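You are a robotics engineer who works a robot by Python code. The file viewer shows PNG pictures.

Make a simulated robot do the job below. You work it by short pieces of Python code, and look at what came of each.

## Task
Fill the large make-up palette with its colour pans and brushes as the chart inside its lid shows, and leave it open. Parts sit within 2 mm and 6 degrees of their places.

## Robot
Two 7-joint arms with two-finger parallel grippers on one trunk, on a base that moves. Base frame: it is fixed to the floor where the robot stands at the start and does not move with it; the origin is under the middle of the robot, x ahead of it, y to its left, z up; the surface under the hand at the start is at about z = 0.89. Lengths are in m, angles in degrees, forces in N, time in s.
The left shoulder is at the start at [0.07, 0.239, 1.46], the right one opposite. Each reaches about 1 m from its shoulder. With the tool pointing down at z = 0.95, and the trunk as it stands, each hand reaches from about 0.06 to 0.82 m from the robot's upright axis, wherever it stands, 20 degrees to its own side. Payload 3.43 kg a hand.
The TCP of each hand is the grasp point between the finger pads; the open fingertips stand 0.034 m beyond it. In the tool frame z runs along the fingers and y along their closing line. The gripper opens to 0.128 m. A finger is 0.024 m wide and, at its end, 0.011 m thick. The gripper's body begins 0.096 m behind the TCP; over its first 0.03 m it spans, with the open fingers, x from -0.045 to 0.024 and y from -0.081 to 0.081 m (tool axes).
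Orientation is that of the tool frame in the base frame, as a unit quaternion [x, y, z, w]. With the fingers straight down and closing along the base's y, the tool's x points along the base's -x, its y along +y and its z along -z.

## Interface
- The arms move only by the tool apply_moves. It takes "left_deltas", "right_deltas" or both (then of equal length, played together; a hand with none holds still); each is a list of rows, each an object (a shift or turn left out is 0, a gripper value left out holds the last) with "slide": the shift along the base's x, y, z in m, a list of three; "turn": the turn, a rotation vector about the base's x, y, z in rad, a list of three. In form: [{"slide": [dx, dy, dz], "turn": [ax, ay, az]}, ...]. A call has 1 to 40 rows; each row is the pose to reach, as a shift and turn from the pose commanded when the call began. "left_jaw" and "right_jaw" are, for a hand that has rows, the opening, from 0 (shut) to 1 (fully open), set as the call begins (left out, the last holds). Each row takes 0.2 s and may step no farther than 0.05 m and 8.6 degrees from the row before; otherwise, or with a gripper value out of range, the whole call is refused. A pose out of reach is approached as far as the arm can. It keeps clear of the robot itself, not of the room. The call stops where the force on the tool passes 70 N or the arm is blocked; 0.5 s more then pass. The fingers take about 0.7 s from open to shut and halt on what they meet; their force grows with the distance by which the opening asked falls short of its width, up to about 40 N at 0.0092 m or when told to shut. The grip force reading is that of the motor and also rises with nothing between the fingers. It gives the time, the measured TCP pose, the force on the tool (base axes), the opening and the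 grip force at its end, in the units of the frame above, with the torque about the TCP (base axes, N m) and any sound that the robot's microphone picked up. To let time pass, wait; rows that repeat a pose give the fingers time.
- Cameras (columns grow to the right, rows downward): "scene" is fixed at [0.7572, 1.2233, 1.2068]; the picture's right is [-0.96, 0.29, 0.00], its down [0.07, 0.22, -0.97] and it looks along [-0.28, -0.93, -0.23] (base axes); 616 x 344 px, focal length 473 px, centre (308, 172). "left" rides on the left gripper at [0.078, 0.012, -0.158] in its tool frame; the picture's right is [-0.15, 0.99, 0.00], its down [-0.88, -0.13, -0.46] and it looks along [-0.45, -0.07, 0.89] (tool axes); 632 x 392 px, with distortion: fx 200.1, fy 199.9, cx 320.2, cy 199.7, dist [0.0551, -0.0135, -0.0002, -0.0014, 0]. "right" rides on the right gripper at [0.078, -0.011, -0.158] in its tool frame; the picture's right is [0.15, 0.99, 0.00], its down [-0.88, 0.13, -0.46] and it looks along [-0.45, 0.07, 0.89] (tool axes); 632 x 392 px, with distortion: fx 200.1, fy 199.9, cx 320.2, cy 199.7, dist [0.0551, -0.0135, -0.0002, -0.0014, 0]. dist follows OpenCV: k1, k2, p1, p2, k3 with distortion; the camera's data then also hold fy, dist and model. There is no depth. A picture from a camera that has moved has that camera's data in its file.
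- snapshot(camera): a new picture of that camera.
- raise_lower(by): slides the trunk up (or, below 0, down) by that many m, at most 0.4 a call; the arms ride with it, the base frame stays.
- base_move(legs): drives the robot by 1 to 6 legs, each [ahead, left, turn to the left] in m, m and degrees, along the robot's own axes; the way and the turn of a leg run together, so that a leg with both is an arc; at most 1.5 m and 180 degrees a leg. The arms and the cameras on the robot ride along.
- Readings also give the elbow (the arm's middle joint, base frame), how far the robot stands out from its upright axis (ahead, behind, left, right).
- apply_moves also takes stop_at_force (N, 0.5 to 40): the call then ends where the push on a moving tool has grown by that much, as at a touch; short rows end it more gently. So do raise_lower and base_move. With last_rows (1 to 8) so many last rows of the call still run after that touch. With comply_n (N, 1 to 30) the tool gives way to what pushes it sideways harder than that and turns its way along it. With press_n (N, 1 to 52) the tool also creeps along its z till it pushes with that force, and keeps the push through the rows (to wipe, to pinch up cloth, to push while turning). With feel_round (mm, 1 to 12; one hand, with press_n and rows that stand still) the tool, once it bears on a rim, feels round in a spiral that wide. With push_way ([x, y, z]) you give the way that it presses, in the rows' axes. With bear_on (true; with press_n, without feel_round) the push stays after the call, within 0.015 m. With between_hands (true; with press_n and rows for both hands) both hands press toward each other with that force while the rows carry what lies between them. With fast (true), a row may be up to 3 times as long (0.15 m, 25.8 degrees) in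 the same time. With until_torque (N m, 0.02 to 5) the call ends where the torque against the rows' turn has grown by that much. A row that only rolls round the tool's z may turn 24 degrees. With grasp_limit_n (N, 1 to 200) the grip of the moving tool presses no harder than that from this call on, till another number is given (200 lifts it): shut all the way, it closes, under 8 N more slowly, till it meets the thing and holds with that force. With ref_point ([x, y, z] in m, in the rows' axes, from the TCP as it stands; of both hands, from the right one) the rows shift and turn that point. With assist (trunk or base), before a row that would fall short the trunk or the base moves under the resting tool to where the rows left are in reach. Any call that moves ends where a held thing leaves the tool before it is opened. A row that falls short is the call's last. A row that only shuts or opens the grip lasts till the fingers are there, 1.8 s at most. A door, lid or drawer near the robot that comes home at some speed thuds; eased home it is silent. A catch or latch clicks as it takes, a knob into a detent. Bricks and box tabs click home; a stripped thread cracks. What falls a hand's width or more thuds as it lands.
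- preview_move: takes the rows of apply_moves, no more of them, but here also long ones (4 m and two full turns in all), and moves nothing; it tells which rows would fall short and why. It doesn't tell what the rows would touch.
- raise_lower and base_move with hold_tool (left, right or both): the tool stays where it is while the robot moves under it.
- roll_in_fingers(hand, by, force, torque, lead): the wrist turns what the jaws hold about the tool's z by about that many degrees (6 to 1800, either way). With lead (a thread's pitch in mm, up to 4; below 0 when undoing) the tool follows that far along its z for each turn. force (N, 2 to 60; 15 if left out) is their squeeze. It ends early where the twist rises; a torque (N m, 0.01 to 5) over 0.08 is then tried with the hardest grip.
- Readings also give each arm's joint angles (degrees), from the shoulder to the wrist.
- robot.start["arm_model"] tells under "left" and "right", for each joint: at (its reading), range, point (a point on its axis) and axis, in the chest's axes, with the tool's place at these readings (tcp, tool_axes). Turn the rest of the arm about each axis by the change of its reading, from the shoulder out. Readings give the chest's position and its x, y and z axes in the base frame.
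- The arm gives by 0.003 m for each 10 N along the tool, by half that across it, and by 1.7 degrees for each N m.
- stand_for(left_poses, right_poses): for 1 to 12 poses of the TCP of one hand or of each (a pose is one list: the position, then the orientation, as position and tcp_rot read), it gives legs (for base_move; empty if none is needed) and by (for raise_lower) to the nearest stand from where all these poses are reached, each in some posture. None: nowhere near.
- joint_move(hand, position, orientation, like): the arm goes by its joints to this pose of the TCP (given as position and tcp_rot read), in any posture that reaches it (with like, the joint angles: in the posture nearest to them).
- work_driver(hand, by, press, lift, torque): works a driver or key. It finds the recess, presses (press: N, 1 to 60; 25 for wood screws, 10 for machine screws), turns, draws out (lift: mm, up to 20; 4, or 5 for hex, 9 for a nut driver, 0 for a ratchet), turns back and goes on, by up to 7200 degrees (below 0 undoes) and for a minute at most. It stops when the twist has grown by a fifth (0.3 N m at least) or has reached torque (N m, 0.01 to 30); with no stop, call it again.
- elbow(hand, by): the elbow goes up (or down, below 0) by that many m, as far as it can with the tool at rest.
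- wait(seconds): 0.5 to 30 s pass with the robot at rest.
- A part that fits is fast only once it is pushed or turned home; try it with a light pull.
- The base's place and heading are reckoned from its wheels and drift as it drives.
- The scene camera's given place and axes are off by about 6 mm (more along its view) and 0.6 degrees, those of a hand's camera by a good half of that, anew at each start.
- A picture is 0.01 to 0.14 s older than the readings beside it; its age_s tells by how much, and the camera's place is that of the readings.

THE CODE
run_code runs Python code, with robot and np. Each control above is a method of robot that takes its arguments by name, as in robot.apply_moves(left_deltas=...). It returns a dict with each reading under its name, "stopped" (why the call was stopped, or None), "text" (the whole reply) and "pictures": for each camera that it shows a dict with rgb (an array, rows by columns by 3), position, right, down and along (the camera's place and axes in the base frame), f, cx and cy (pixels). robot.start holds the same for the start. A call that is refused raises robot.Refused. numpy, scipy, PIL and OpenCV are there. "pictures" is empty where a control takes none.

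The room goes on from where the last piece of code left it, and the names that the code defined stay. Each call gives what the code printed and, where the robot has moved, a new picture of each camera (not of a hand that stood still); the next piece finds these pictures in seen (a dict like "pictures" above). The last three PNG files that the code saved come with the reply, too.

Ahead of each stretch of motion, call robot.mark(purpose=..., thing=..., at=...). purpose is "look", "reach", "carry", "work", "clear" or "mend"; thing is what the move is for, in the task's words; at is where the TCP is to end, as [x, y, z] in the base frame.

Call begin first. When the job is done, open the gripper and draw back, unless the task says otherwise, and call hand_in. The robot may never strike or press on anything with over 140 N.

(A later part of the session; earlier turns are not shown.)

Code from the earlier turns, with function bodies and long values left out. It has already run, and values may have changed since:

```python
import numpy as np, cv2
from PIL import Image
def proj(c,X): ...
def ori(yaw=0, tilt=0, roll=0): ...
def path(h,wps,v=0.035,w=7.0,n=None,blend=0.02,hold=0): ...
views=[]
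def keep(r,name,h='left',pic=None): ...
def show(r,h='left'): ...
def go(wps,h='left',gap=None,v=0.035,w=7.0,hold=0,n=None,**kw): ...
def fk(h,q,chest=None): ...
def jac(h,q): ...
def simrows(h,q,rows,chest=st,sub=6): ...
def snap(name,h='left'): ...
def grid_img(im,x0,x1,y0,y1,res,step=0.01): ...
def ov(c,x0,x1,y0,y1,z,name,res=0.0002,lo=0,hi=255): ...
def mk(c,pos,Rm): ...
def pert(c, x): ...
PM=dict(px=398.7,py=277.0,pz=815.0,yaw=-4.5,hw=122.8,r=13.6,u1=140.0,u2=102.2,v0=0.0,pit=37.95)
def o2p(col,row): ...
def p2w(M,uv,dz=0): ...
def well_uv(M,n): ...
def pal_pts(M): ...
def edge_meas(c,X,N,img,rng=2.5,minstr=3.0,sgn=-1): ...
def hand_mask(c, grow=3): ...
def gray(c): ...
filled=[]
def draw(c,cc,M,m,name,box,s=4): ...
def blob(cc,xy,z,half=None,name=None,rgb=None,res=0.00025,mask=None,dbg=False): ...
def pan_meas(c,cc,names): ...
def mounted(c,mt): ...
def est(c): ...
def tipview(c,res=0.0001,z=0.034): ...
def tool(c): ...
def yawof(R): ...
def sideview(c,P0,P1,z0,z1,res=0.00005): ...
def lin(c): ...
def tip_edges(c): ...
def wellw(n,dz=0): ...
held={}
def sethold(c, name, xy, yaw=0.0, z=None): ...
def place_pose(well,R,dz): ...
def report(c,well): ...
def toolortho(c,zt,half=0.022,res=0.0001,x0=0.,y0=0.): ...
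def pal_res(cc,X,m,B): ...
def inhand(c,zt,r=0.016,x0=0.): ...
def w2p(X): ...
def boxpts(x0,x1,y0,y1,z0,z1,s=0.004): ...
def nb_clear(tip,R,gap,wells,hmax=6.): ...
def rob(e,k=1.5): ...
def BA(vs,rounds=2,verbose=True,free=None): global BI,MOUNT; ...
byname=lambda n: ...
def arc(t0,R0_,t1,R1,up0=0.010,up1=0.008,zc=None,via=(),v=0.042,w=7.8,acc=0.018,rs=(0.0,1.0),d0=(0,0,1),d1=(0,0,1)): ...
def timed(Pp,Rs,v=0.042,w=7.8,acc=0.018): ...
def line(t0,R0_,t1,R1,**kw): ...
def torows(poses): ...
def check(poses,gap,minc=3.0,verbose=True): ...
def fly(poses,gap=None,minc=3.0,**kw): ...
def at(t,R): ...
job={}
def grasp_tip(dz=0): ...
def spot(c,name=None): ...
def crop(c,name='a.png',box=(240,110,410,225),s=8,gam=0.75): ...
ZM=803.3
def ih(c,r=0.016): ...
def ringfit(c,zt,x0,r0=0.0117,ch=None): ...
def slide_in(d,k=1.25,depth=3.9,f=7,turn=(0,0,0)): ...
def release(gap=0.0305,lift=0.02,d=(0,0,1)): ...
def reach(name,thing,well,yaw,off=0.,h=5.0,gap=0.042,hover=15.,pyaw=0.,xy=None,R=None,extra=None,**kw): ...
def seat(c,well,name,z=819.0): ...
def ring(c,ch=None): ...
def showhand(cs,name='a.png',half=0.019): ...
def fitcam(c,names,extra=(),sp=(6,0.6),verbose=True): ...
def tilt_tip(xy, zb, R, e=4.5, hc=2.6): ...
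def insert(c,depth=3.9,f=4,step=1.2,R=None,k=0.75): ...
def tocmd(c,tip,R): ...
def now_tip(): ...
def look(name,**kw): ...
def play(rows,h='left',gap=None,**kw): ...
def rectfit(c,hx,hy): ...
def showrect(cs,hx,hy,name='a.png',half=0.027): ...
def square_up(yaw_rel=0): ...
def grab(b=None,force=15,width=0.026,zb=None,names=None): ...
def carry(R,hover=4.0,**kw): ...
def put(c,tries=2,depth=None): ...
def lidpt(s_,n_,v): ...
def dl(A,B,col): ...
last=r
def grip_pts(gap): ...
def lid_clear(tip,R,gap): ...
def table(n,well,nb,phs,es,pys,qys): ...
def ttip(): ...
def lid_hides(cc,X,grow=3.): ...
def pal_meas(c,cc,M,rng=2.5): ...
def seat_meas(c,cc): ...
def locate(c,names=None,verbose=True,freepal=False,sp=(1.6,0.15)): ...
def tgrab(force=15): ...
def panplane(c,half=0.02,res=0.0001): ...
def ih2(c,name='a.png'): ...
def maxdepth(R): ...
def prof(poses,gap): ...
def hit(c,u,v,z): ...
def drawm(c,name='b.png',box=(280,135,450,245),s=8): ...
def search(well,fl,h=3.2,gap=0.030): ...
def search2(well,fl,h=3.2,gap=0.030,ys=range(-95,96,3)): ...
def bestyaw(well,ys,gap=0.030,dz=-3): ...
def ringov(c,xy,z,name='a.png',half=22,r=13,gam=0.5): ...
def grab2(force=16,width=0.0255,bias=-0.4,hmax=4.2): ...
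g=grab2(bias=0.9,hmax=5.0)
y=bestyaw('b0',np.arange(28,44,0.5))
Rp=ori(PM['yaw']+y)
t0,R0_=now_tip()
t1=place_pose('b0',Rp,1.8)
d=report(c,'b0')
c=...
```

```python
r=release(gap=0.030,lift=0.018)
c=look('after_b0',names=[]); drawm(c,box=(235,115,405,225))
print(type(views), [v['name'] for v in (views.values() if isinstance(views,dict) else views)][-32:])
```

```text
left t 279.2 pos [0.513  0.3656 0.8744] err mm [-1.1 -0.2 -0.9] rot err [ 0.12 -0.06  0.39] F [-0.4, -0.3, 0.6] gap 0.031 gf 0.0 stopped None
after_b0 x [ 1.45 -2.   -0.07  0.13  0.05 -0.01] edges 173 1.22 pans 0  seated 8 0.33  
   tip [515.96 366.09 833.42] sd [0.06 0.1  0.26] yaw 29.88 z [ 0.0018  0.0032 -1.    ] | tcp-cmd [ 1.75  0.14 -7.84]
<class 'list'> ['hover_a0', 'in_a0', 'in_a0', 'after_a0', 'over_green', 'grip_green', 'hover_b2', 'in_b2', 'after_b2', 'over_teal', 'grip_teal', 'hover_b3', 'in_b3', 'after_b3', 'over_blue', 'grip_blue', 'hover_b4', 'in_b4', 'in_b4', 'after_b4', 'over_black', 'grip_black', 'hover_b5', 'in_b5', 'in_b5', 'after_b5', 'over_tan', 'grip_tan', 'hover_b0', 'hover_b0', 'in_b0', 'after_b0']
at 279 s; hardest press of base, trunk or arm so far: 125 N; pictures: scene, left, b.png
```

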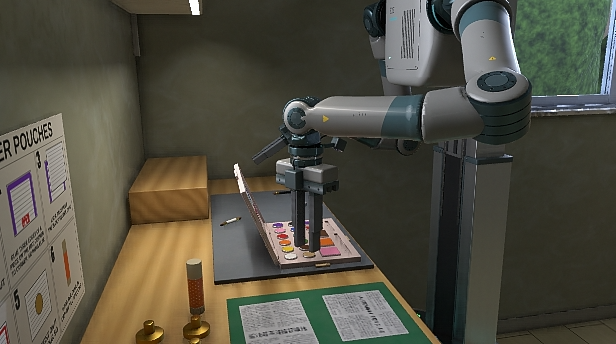

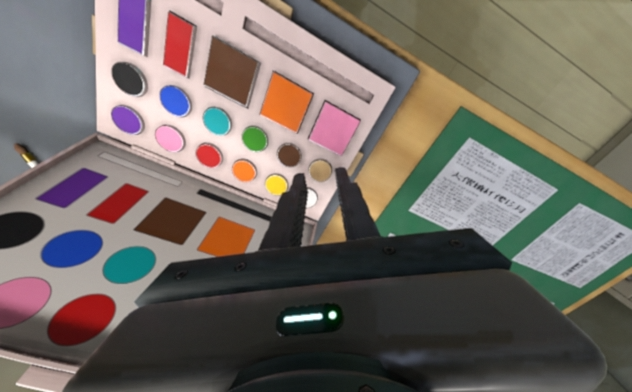

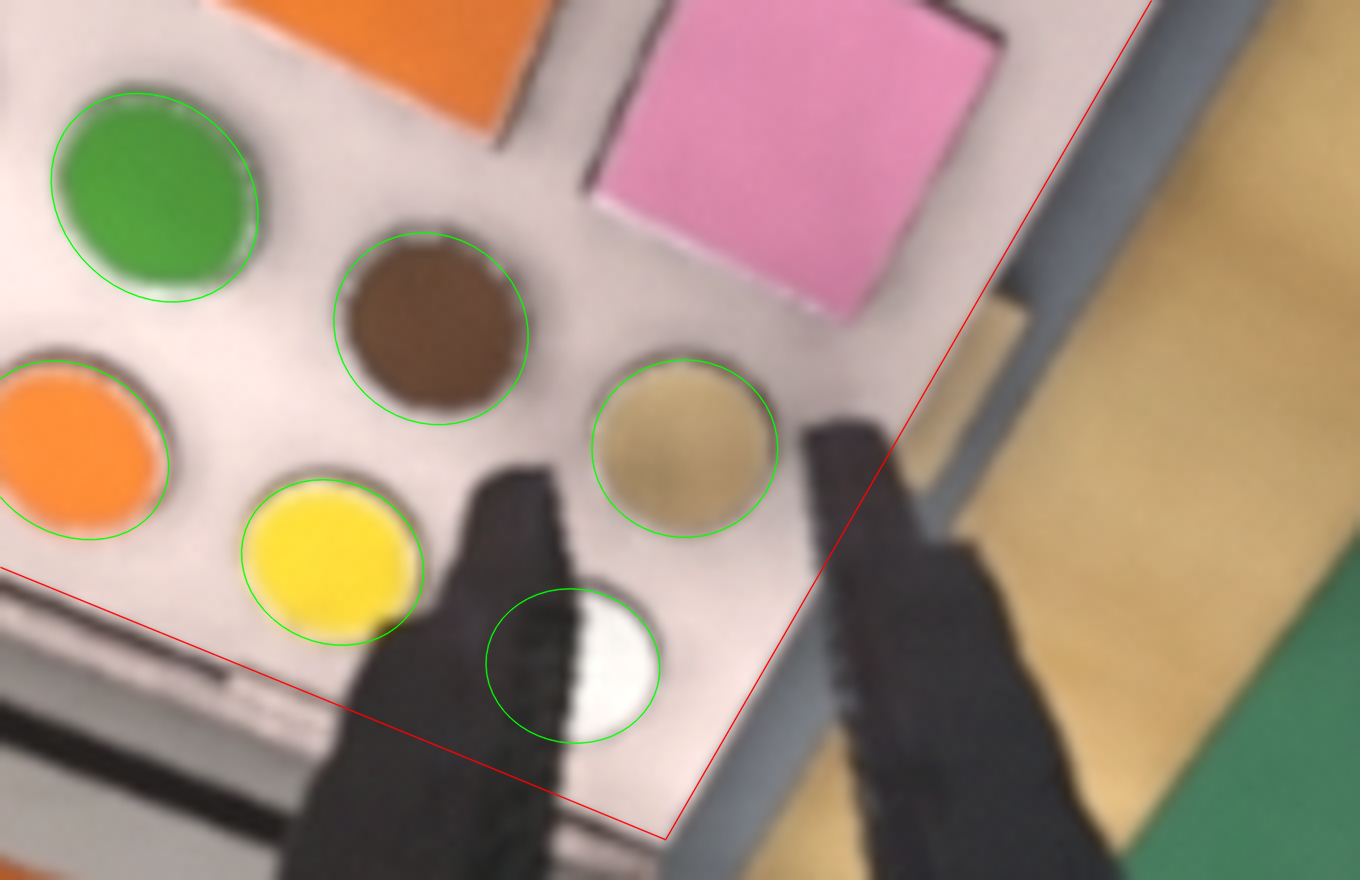

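```python
V={v['name']:v for v in views}
def strip(c,xy,ang,z,L=45,Wd=12,s=14,gam=0.6,hl=None,hw=4):
    a=np.radians(ang); ex=np.array([np.cos(a),np.sin(a)]); ey=np.array([-np.sin(a),np.cos(a)])
    S,T=np.meshgrid(np.arange(-L,L,1/s),np.arange(Wd,-Wd,-1/s)); P2=np.array(xy)+S.reshape(-1,1)*ex+T.reshape(-1,1)*ey
    uv=proj(est(c),np.c_[P2,np.full(len(P2),z)]*1e-3).astype(np.float32)
    im=cv2.remap(c['rgb'],uv[:,0].reshape(S.shape),uv[:,1].reshape(S.shape),cv2.INTER_CUBIC); gi=(255*(im/255.)**gam).astype(np.uint8); cx_,cy_=int(L*s),int(Wd*s)
    if hl: cv2.rectangle(gi,(int(cx_-hl*s),int(cy_-hw*s)),(int(cx_+hl*s),int(cy_+hw*s)),(0,255,0),1)
    for k in range(-int(L),int(L)+1): cv2.line(gi,(cx_+k*s,0),(cx_+k*s,(5 if k%5 else 12) if k else 25),(255,255,0),1)
    cv2.putText(gi,c['name'],(4,2*cy_-6),0,0.5,(255,255,0),1)
    return gi
Image.fromarray(np.vstack([strip(V[n],(636.6,76.4),35.1,807.3,hl=36) for n in('over_teal','over_blue','grip_blue','over_tan')])).save('a.png')
Image.fromarray(np.vstack([strip(V[n],(418,-134),-2,807.3,L=75,s=9,hl=62) for n in('over_green','grip_green','over_teal','grip_teal')])).save('b.png')
Image.fromarray(np.vstack([strip(V[n],p2w(PM,np.array([18.,0.]),0)[0,:2]*1e3,PM['yaw']+90,PM['pz'],L=125,Wd=22,s=6) for n in('after_b2','after_b3','after_b4','after_b0')])).save('c.png')
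```

```text
at 279 s; hardest press of base, trunk or arm so far: 125 N; pictures: a.png, b.png, c.png
```

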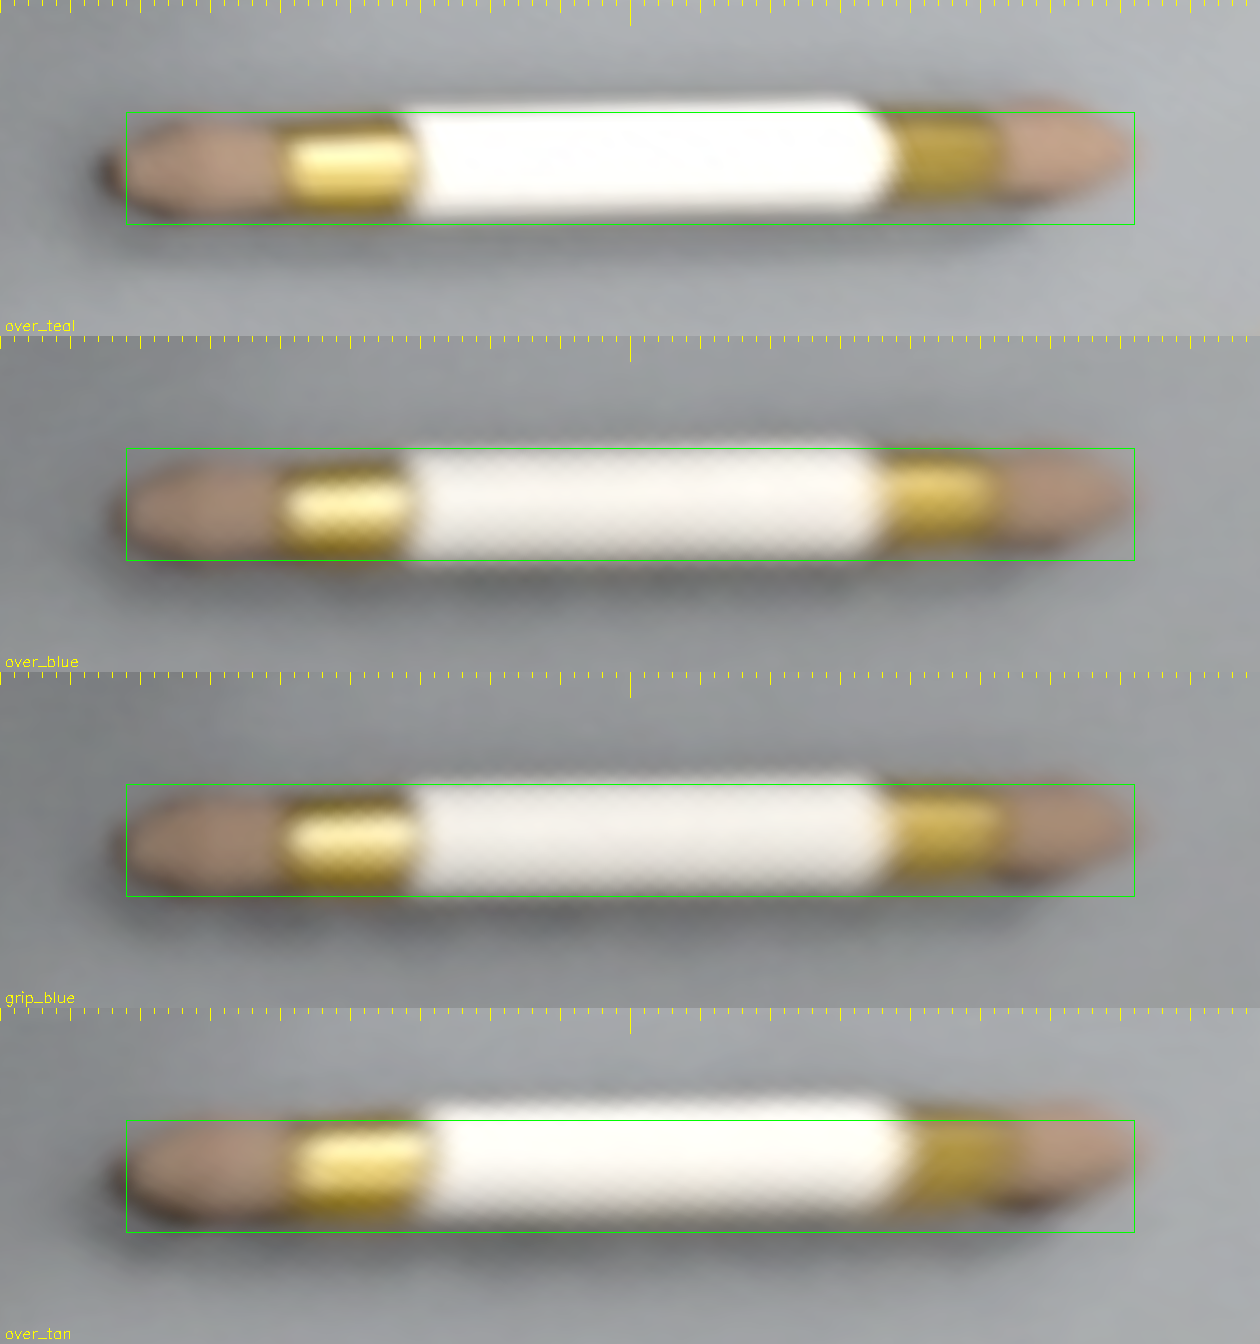

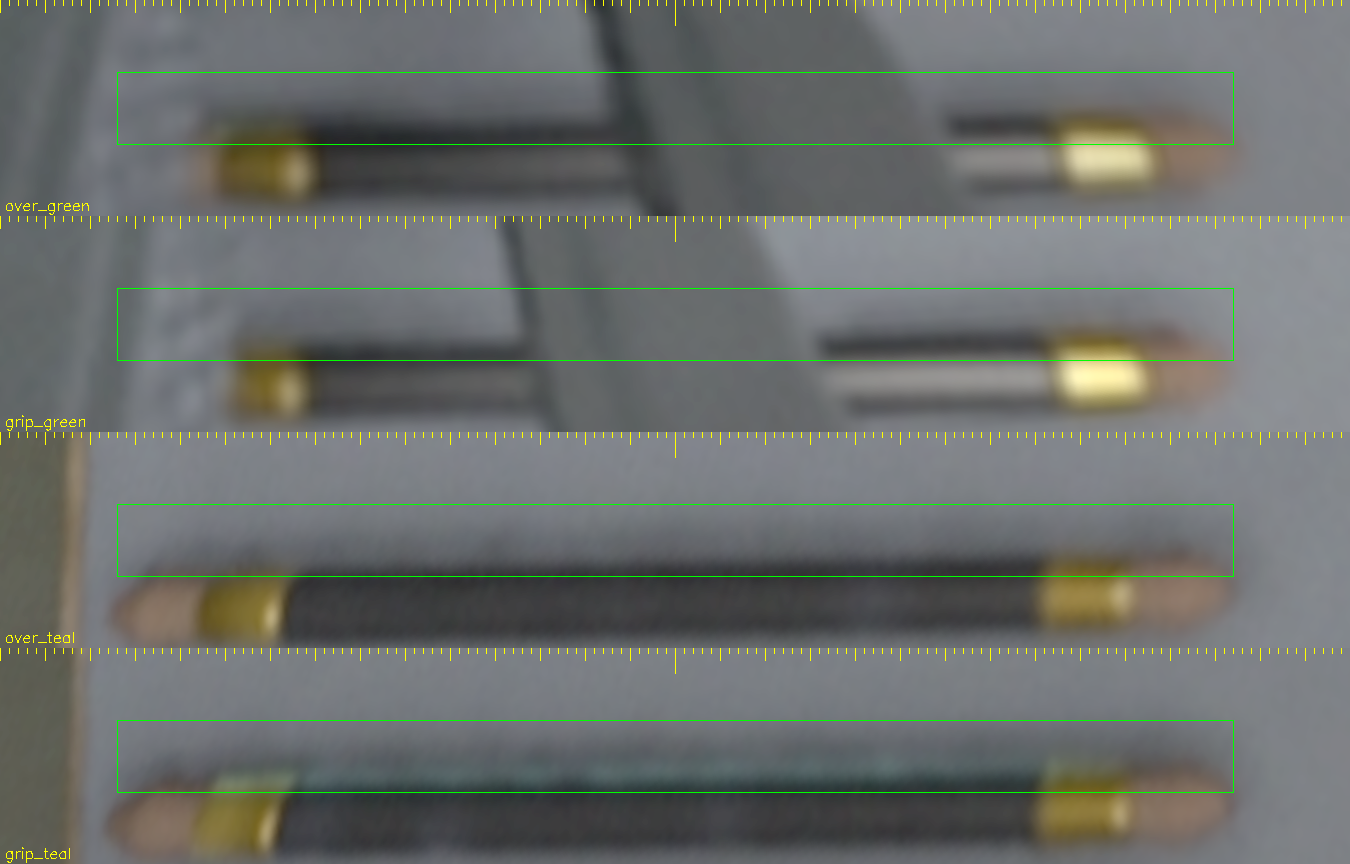

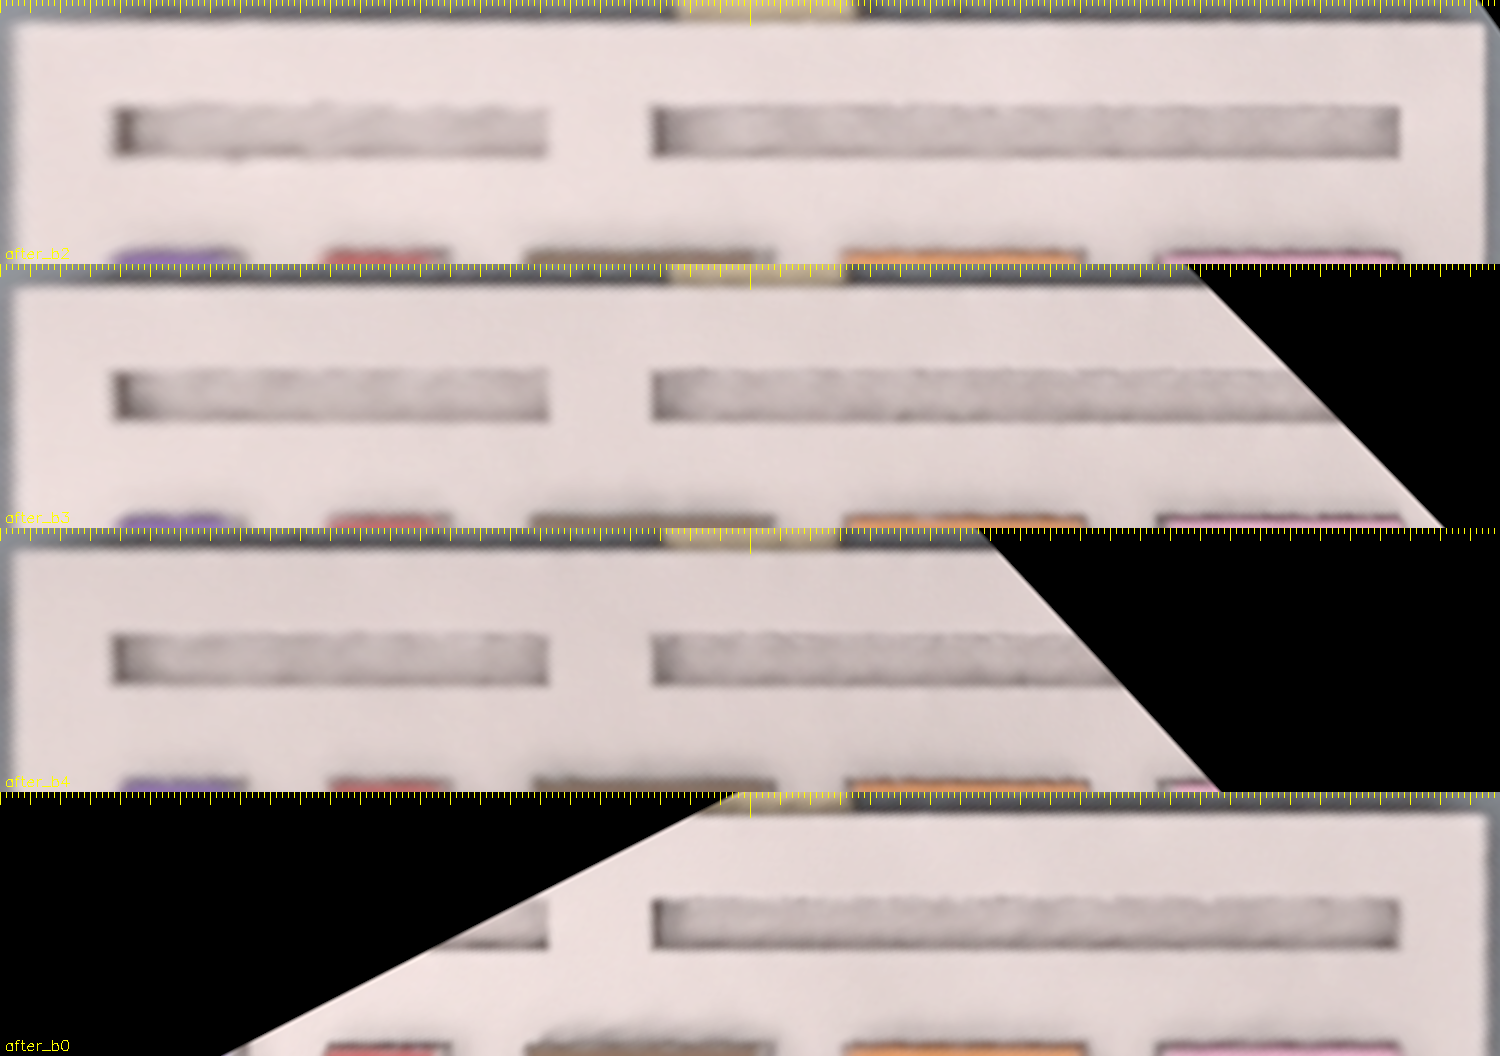

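```python
SB=np.array([636.6,76.5]); SA=36.2; ua=np.array([np.cos(np.radians(SA)),np.sin(np.radians(SA)),0])
for yaw in(SA,SA-180):
  for tilt in(0,4,8,12):
    row=[]
    for off in(0,8,14,20):
        R=ori(yaw,-tilt if yaw==SA else tilt); t=np.r_[SB,ZM+2.5]*1e-3-ua*off*1e-3
        row.append(round(min(lid_clear(t+[0,0,dz],R,0.018) for dz in(0,0.01,0.02,0.03)),1))
    print(round(yaw),tilt,np.round(-R.apply([0,0,1]),2),row)
ov(est(V['over_blue']),0.50,0.70,0.04,0.24,0.968,'a.png',res=0.0003)
```

```text
36 0 [-0. -0.  1.] [np.float64(-4.7), np.float64(-1.3), np.float64(2.8), np.float64(8.0)]
36 4 [-0.06 -0.04  1.  ] [np.float64(-0.4), np.float64(5.7), np.float64(11.3), np.float64(16.9)]
36 8 [-0.11 -0.08  0.99] [np.float64(6.9), np.float64(14.4), np.float64(20.1), np.float64(25.8)]
36 12 [-0.17 -0.12  0.98] [np.float64(15.6), np.float64(23.1), np.float64(28.8), np.float64(34.6)]
-144 0 [-0. -0.  1.] [np.float64(-4.7), np.float64(-1.3), np.float64(2.8), np.float64(8.0)]
-144 4 [-0.06 -0.04  1.  ] [np.float64(-0.4), np.float64(5.7), np.float64(11.3), np.float64(16.9)]
-144 8 [-0.11 -0.08  0.99] [np.float64(6.9), np.float64(14.4), np.float64(20.1), np.float64(25.8)]
-144 12 [-0.17 -0.12  0.98] [np.float64(15.6), np.float64(23.1), np.float64(28.8), np.float64(34.6)]
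at 279 s; hardest press of base, trunk or arm so far: 125 N; pictures: a.png
```

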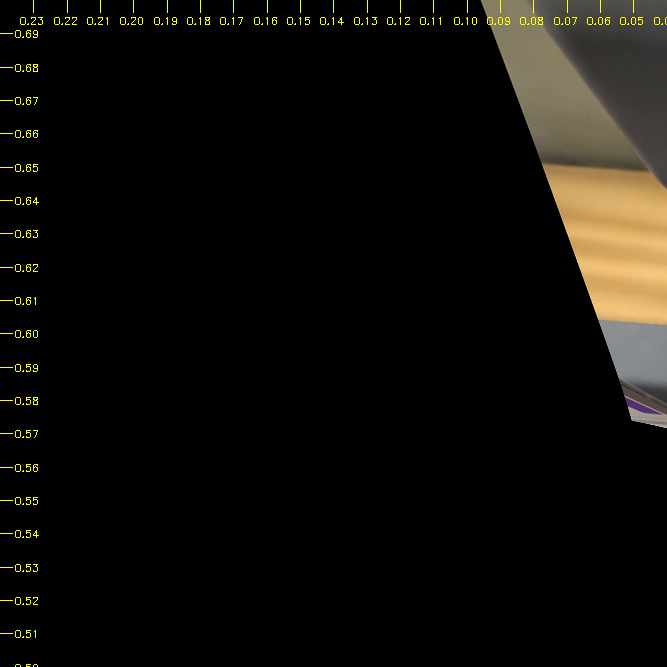

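```python
def btip(dz=0):
    a=np.radians(job['ang']); u=np.array([np.cos(a),np.sin(a),0]); R=job['R']
    return np.r_[job['xy'],ZM+job['hc']+12*abs(R.apply([1,0,0])[2])+dz]*1e-3-u*job['off']*1e-3
job.clear(); job.update(name='short',thing='short white brush',well='s1',xy=SB.copy(),ang=SA,R=ori(SA,-9),off=6.0,hc=1.8,pyaw=SA)
t0,R0_=now_tip(); t1=btip(12)
for via in ([(0.51,0.34,0.845),(0.495,0.18,0.846),(0.52,0.06,0.846),(0.60,0.05,0.842),(t1[0]-0.002,t1[1]-0.002,0.835)],
            [(0.51,0.34,0.845),(0.49,0.17,0.846),(0.515,0.045,0.846),(0.60,0.045,0.842),(t1[0]-0.002,t1[1]-0.003,0.835)]):
    P_=arc(t0,R0_,t1,job['R'],up0=0,up1=0.004,via=via,rs=(0,0.5)); check(P_,0.031); print(prof(P_,0.024))
```

```text
rows 13 lid min 18.6 at 12 end 18.6 | every row is in reach | q end [ 49.  15. -64.  86.  40. -98.  94.] elbow z min 1.049 y 0.32 0.57
[40, 43, 48, 49, 48, 45, 41, 47, 57, 59, 40, 23, 19]
rows 13 lid min 18.6 at 12 end 18.6 | every row is in reach | q end [ 49.  15. -64.  86.  40. -98.  94.] elbow z min 1.045 y 0.32 0.57
[40, 43, 49, 51, 50, 49, 47, 57, 68, 68, 44, 24, 19]
at 279 s; hardest press of base, trunk or arm so far: 125 N; pictures: scene
```

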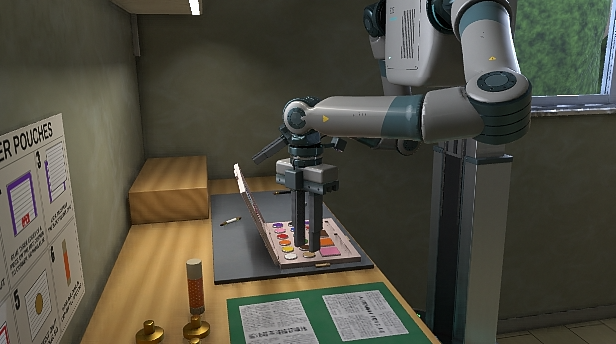

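```python
robot.mark(purpose='reach',thing=job['thing'],at=at(btip(),job['R']))
via=[(0.512,0.34,0.845),(0.50,0.18,0.846),(0.525,0.07,0.846),(0.60,0.055,0.842),(t1[0]-0.002,t1[1]-0.002,0.835)]
fly(arc(t0,R0_,t1,job['R'],up0=0,up1=0.004,via=via,rs=(0,0.5)),gap=0.018,minc=12)
c=look('over_short',names=[]); cg=c
Image.fromarray(strip(c,job['xy'],job['ang'],807.3,hl=36)).save('a.png')
```

```text
rows 13 lid min 18.6 at 12 end 18.6 | every row is in reach | q end [ 49.  15. -64.  86.  40. -98.  94.] elbow z min 1.051 y 0.32 0.57
left t 282.5 pos [0.6248 0.0675 0.8592] err mm [-0.9 -2.2 -1.2] rot err [0.21 0.16 0.02] F [0.5, 0.1, 1.0] gap 0.018 gf 0.1 stopped None
over_short x [ 0.73 -1.43  0.64 -0.08  0.06  0.04] edges 53 0.46 pans 0  seated 9 0.33  
   tip [632.66  71.58 819.58] sd [0.26 0.3  0.48] yaw 35.96 z [ 0.1233  0.09   -0.9883] | tcp-cmd [ 2.75 -1.16 -7.22]
at 282 s; hardest press of base, trunk or arm so far: 125 N; pictures: scene, left, a.png
```

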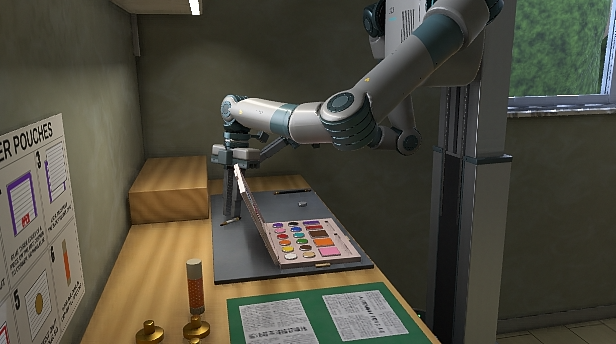

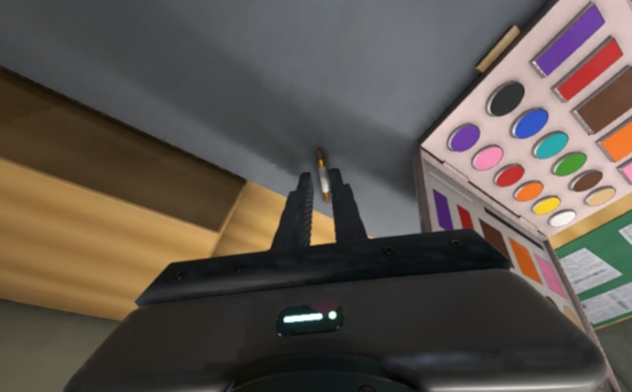

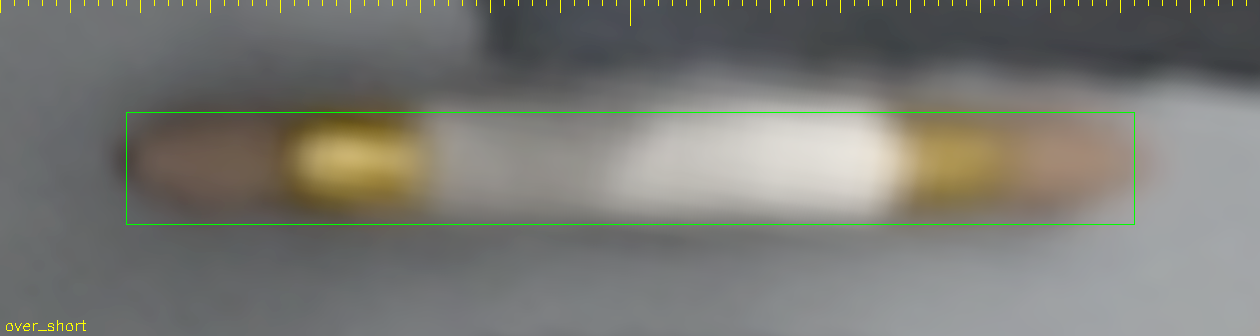

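```python
def bshift(da,dl,dang=0):
    a=np.radians(job['ang']); job['xy']=job['xy']+da*np.array([np.cos(a),np.sin(a)])+dl*np.array([-np.sin(a),np.cos(a)]); job['ang']+=dang
bshift(0.3,0.6)
def bgrab(force=14,minc=10,bias=0):
    t0,R0_=now_tip(); r=fly(line(t0,R0_,btip(bias),job['R'],acc=0.012),minc=minc,stop_at_force=4)
    r=play([{'slide':[0,0,0]}],gap=0,grasp_limit_n=force)
    c=look('grip_'+job['name'],names=[]); sethold(c,job['name'],job['xy'],job['ang']); held['o'][1]=-0.0002
    print('low corner over mat',round(maxdepth(tool(c)[1]),2)); return c
g=bgrab()
def hstrip(c,hl,L=45,s=14,Wd=12):
    t,R=tool(c); b=(t+R.apply(held['o']))*1e3; ex=(R*held['R']).apply([1,0,0]); return strip(c,b[:2],np.degrees(np.arctan2(ex[1],ex[0])),b[2]+4,L=L,s=s,hl=hl,Wd=Wd)
Image.fromarray(hstrip(g,36)).save('a.png'); print((held['R']).as_euler('zyx',degrees=True))
```

```text
rows 2 lid min 14.8 at 1 end 14.8 | every row is in reach | q end [ 52.  16. -70.  85.  44. -93.  96.] elbow z min 1.089 y 0.33 0.33
left t 284.4 pos [0.6244 0.0733 0.8476] err mm [-0.2  1.7 -0.2] rot err [0.22 0.08 0.  ] F [0.1, 0.0, -0.1] gap 0.018 gf 0.1 stopped None
left t 285.5 pos [0.6241 0.0731 0.8477] err mm [-0.5  1.5 -0.1] rot err [ 0.18 -0.17 -0.01] F [0.0, 0.0, 0.7] gap 0.0071 gf 27.6 stopped None
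grip_short x [ 1.01 -2.74 -0.64 -0.09  0.04  0.03] edges 48 0.49 pans 0  seated 8 0.34  
   tip [632.01  74.34 807.37] sd [0.24 0.31 0.47] yaw 35.97 z [ 0.1285  0.0878 -0.9878] | tcp-cmd [ 3.04 -0.29 -6.82]
held [-4.59 -0.32  4.85]
low corner over mat 2.12
[-179.8075   -8.9483  179.7391]
at 286 s; hardest press of base, trunk or arm so far: 125 N; pictures: scene, left, a.png
```

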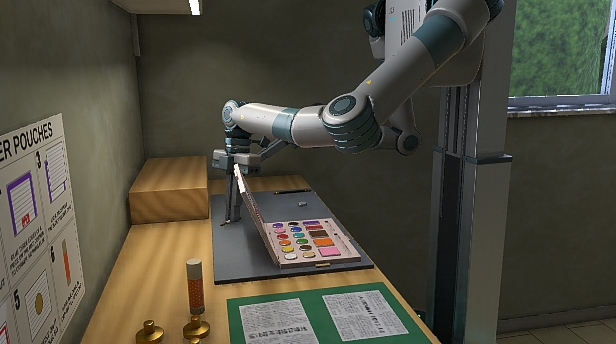

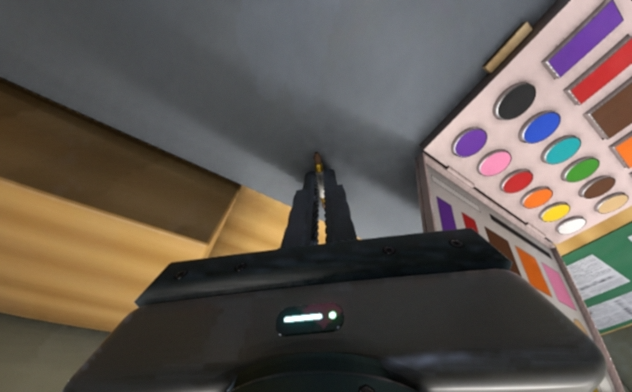

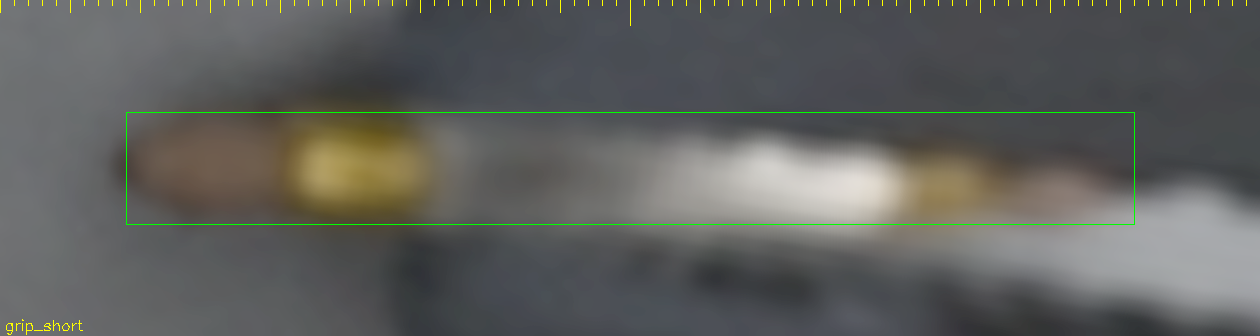

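```python
held['R']=ori(0,-8.95).inv()
Rp=ori(PM['yaw']+90,-8.95); t1=place_pose('s1',Rp,4); t0,R0_=now_tip(); print(t1, nb_clear(place_pose('s1',Rp,-2),Rp,0.012,filled))
c=carry(Rp,hover=4.0,via=[(t0[0]-0.004,t0[1]-0.003,0.835),(0.56,0.062,0.84),(0.46,0.14,0.84),(t1[0]+0.002,t1[1]-0.002,0.838)],rs=(0.1,0.95),minc=10)
print(last['left_finger_gap'])
def sstrip(c,well,L=45,s=14,Wd=12): return strip(c,wellw(well)[:2]*1e3,PM['yaw']+90,PM['pz'],L=L,s=s,hl=PM[well+'hv'],hw=4.3,Wd=Wd)
Image.fromarray(np.vstack([hstrip(c,36),sstrip(c,'s1')])).save('a.png'); crop(c,'b.png')
```

```text
[0.413  0.2013 0.8229] 3.039241871506089
rows 11 lid min 15.5 at 0 end 124.2 | every row is in reach | q end [  31.   36.  -61.  125.   42. -112.  154.] elbow z min 1.036 y 0.33 0.46
left t 288.2 pos [0.4089 0.1973 0.8627] err mm [-0.6  1.  -0.6] rot err [0.08 0.1  0.02] F [-0.5, -0.7, 0.5] gap 0.0071 gf 28.1 stopped None
hover_s1 x [ 2.77 -2.35 -0.52 -0.16 -0.   -0.11] edges 64 1.49 pans 0  seated 4 0.28  
   tip [412.63 201.99 821.84] sd [0.12 0.19 0.44] yaw 85.05 z [ 0.0148  0.152  -0.9883] | tcp-cmd [ 2.66  0.52 -7.82]
  part - well mm [-0.3   0.68  2.96] up [-0.0014  0.0031  1.    ] yaw-pal 89.84
0.0071
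at 288 s; hardest press of base, trunk or arm so far: 125 N; pictures: scene, left, a.png, b.png
```

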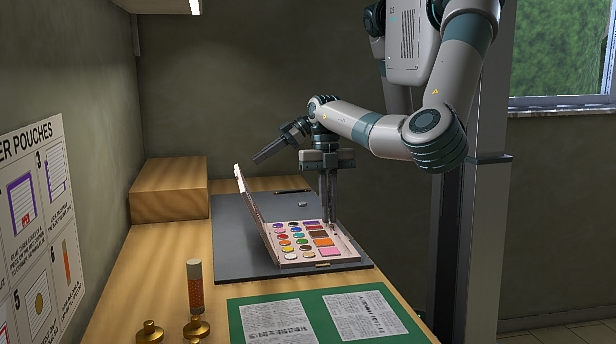

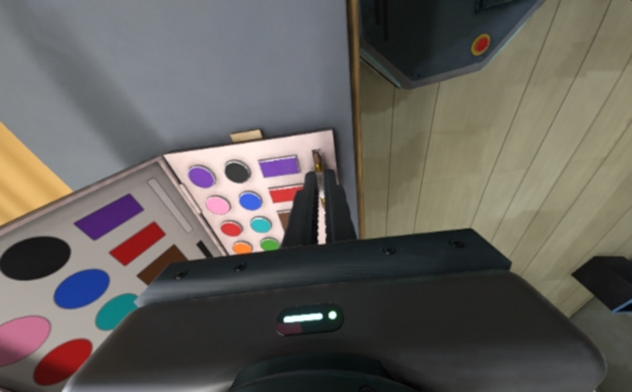

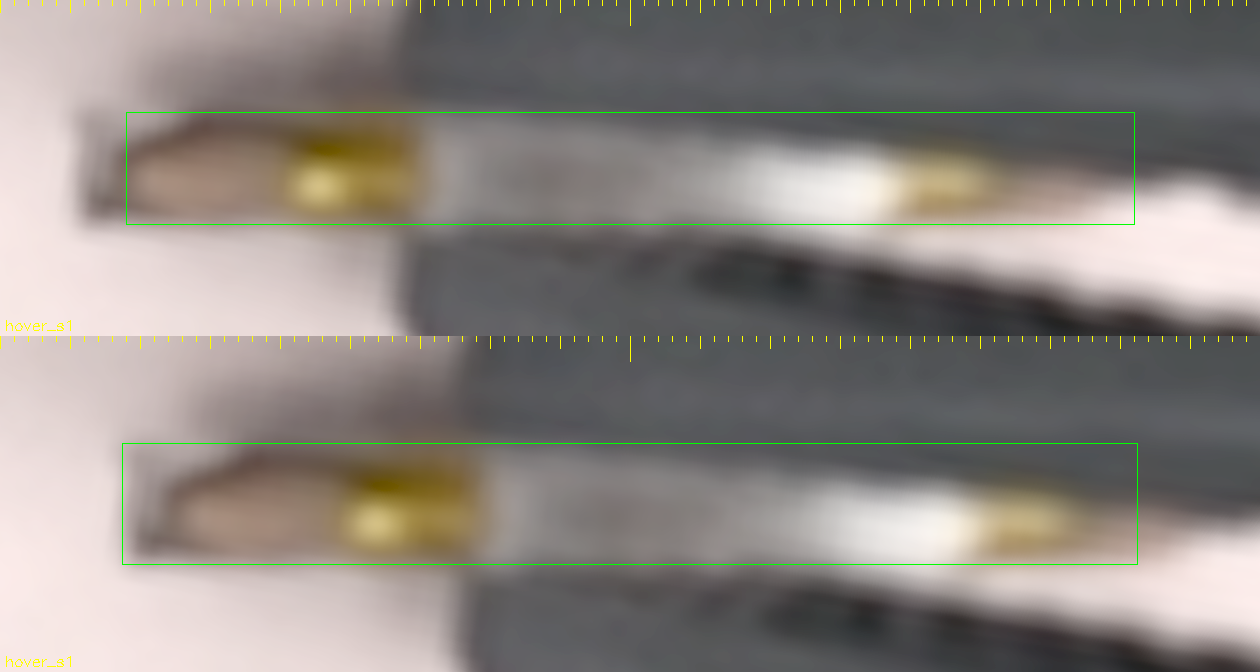

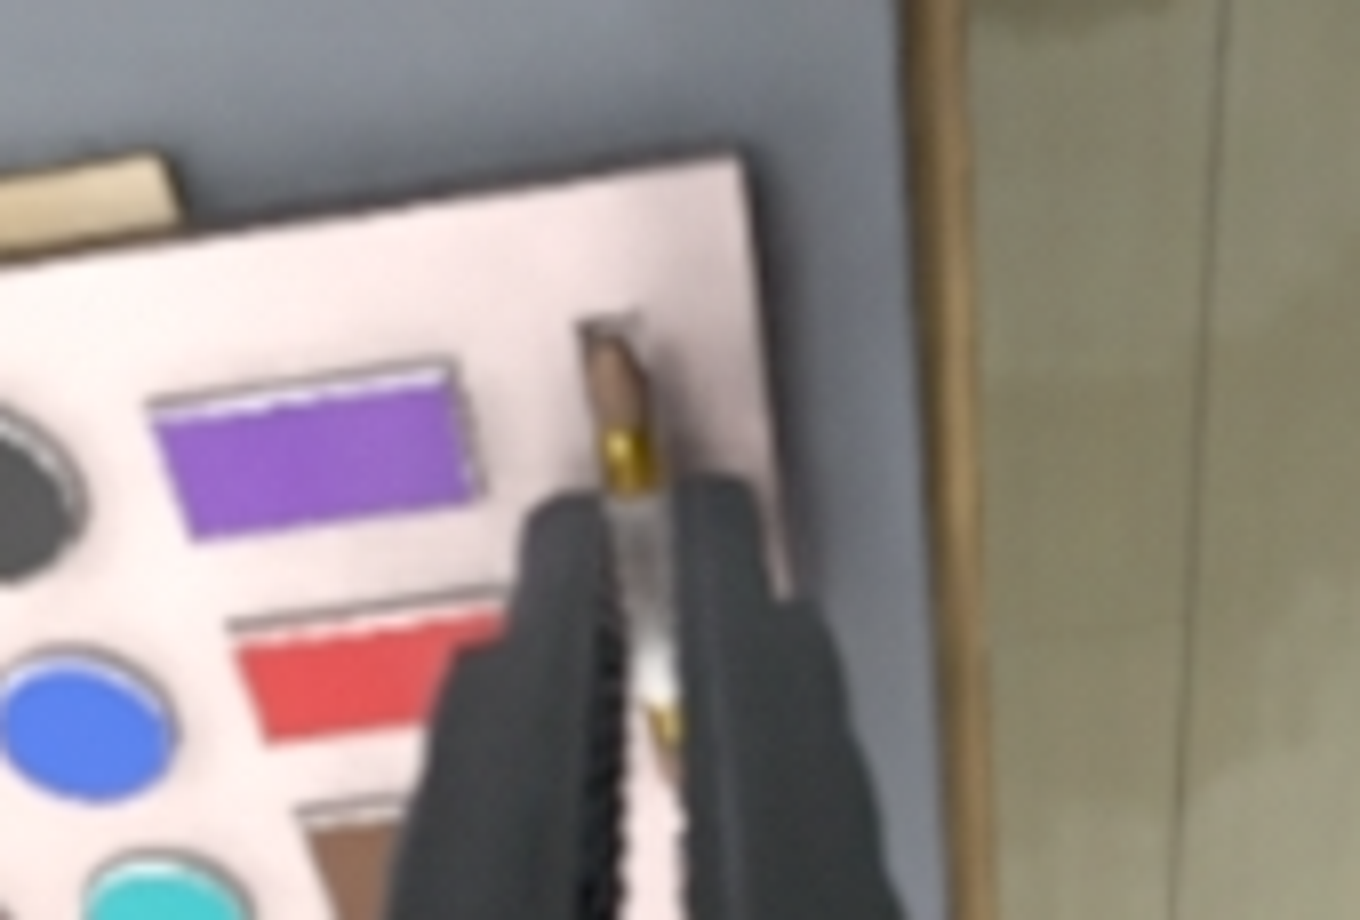

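```python
t,R=tool(c); held['o']+=R.inv().apply([0.0003,-0.0003,0]); report(c,'s1')
c=insert(c,depth=2.1,k=0.9)
Image.fromarray(np.vstack([hstrip(c,36),sstrip(c,'s1')])).save('a.png')
```

```text
part - well mm [-0.    0.38  2.96] up [-0.0014  0.0031  1.    ] yaw-pal 89.84
left t 289.5 pos [0.4086 0.1969 0.8572] err mm [-1.   1.1 -1. ] rot err [ 0.12  0.   -0.02] F [-0.2, 0.4, 0.4] gap 0.0071 gf 27.5 stopped None
in_s1 x [ 3.02 -3.15 -0.18 -0.16 -0.03 -0.13] edges 63 0.89 pans 0  seated 4 0.29  
   tip [412.44 201.04 817.65] sd [0.12 0.2  0.43] yaw 85.02 z [ 0.0149  0.1518 -0.9883] | tcp-cmd [ 2.38  0.04 -6.91]
  part - well mm [-0.19 -0.56 -1.22] up [-0.0014  0.0032  1.    ] yaw-pal 89.81
at 289 s; hardest press of base, trunk or arm so far: 125 N; pictures: scene, left, a.png
```

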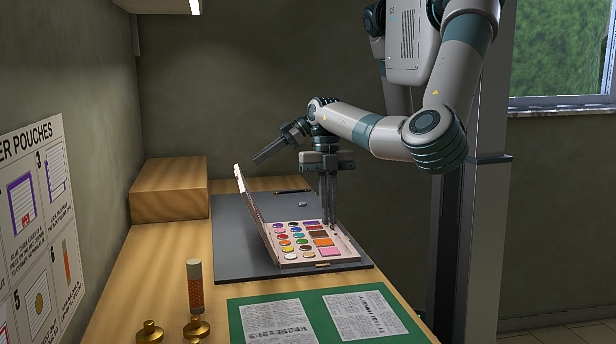

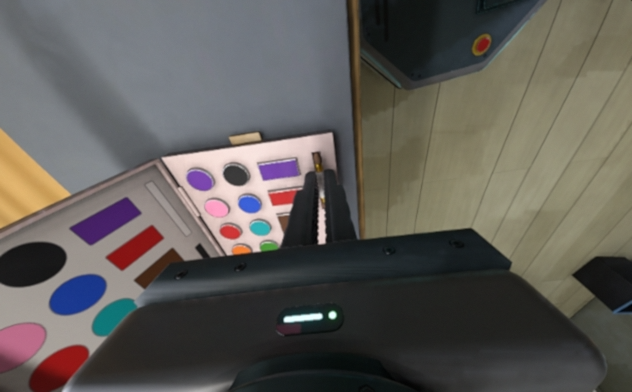

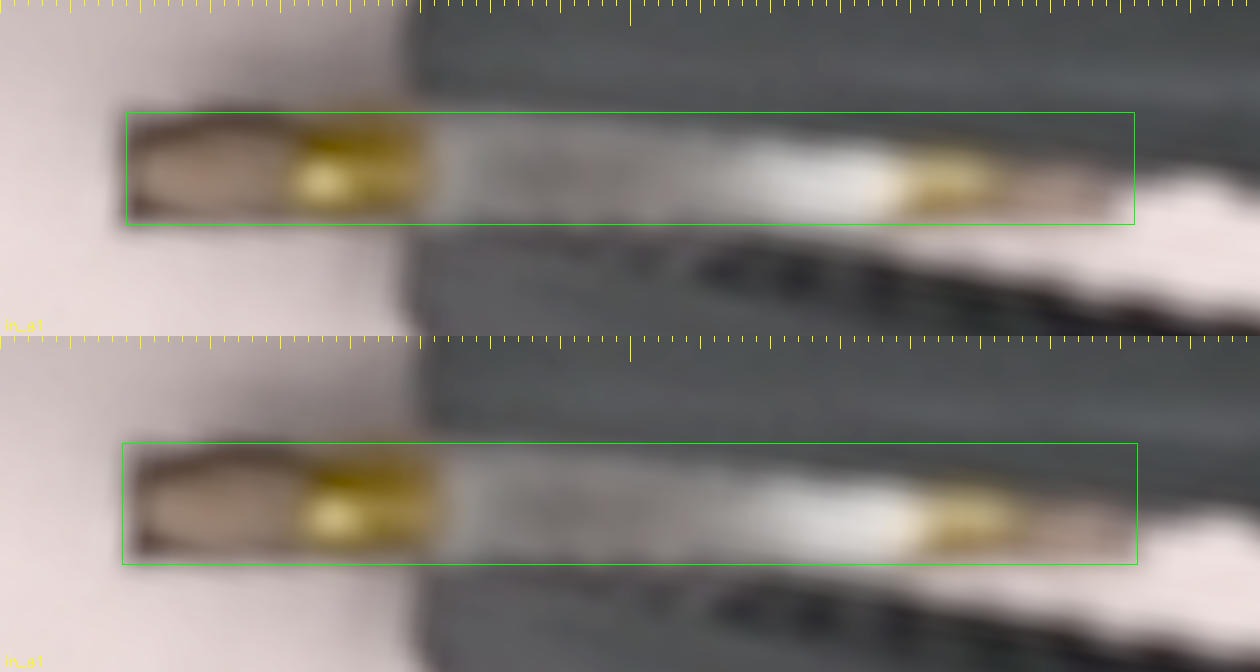

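```python
r=play([{'slide':[0.0001,0.0004,-0.0003]},{'slide':[0.00015,0.0006,-0.0009]}],stop_at_force=4)
c=look('in_s1',names=[]); job['d']=report(c,'s1')
Image.fromarray(np.vstack([hstrip(c,36),sstrip(c,'s1')])).save('a.png')
```

```text
left t 290.3 pos [0.4084 0.1962 0.8581] err mm [-1.3 -0.2  0.8] rot err [ 0.05  0.08 -0.01] F [-0.1, -0.6, 2.8] gap 0.0071 gf 27.5 stopped None
in_s1 x [ 2.14 -2.84 -0.41 -0.17 -0.01 -0.04] edges 64 0.91 pans 0  seated 4 0.29  
   tip [412.37 201.41 816.77] sd [0.12 0.19 0.43] yaw 84.98 z [ 0.0162  0.151  -0.9884] | tcp-cmd [ 2.11 -0.17 -6.89]
  part - well mm [-0.26 -0.2  -2.1 ] up [-0.0027  0.004   1.    ] yaw-pal 89.77
at 290 s; hardest press of base, trunk or arm so far: 125 N; pictures: scene, a.png
```

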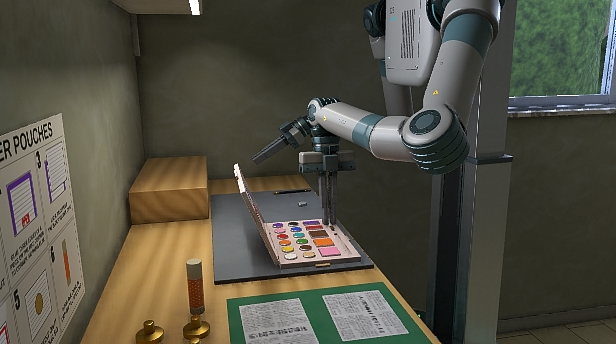

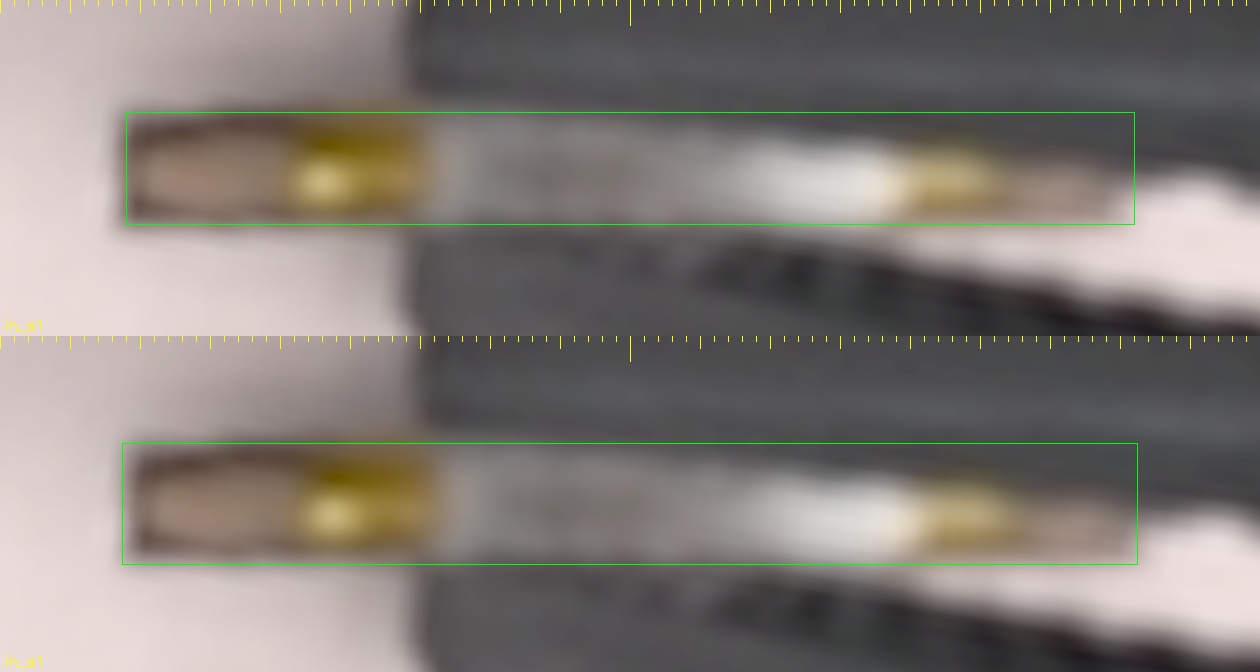

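```python
print(last['left_wrist_torque'])
r=release(gap=0.013,lift=0.018)
c=look('after_s1',names=[])
Image.fromarray(np.vstack([sstrip(c,'s1'),strip(c,wellw('s1')[:2]*1e3,PM['yaw']+90,PM['pz']-0.3,hl=36)])).save('a.png'); crop(c,'b.png')
s=robot.snapshot(camera='scene')['pictures']['scene']; Image.fromarray(s['rgb']).crop((290,205,370,275)).resize((1280,1120),Image.BICUBIC).save('c.png')
```

```text
[-0.06, 0.01, 0.01]
left t 292.2 pos [0.4089 0.1966 0.8743] err mm [-0.8  0.2 -1. ] rot err [ 0.12  0.01 -0.1 ] F [0.0, -1.0, 0.3] gap 0.0127 gf 0.1 stopped None
after_s1 x [ 2.5  -3.03 -0.67 -0.19 -0.03 -0.  ] edges 58 0.55 pans 0  seated 5 0.24  
   tip [412.42 201.82 834.59] sd [0.15 0.2  0.44] yaw 84.96 z [ 0.0144  0.1484 -0.9888] | tcp-cmd [ 2.22  0.33 -7.06]
at 292 s; hardest press of base, trunk or arm so far: 125 N; pictures: scene, left, a.png, b.png, c.png
```

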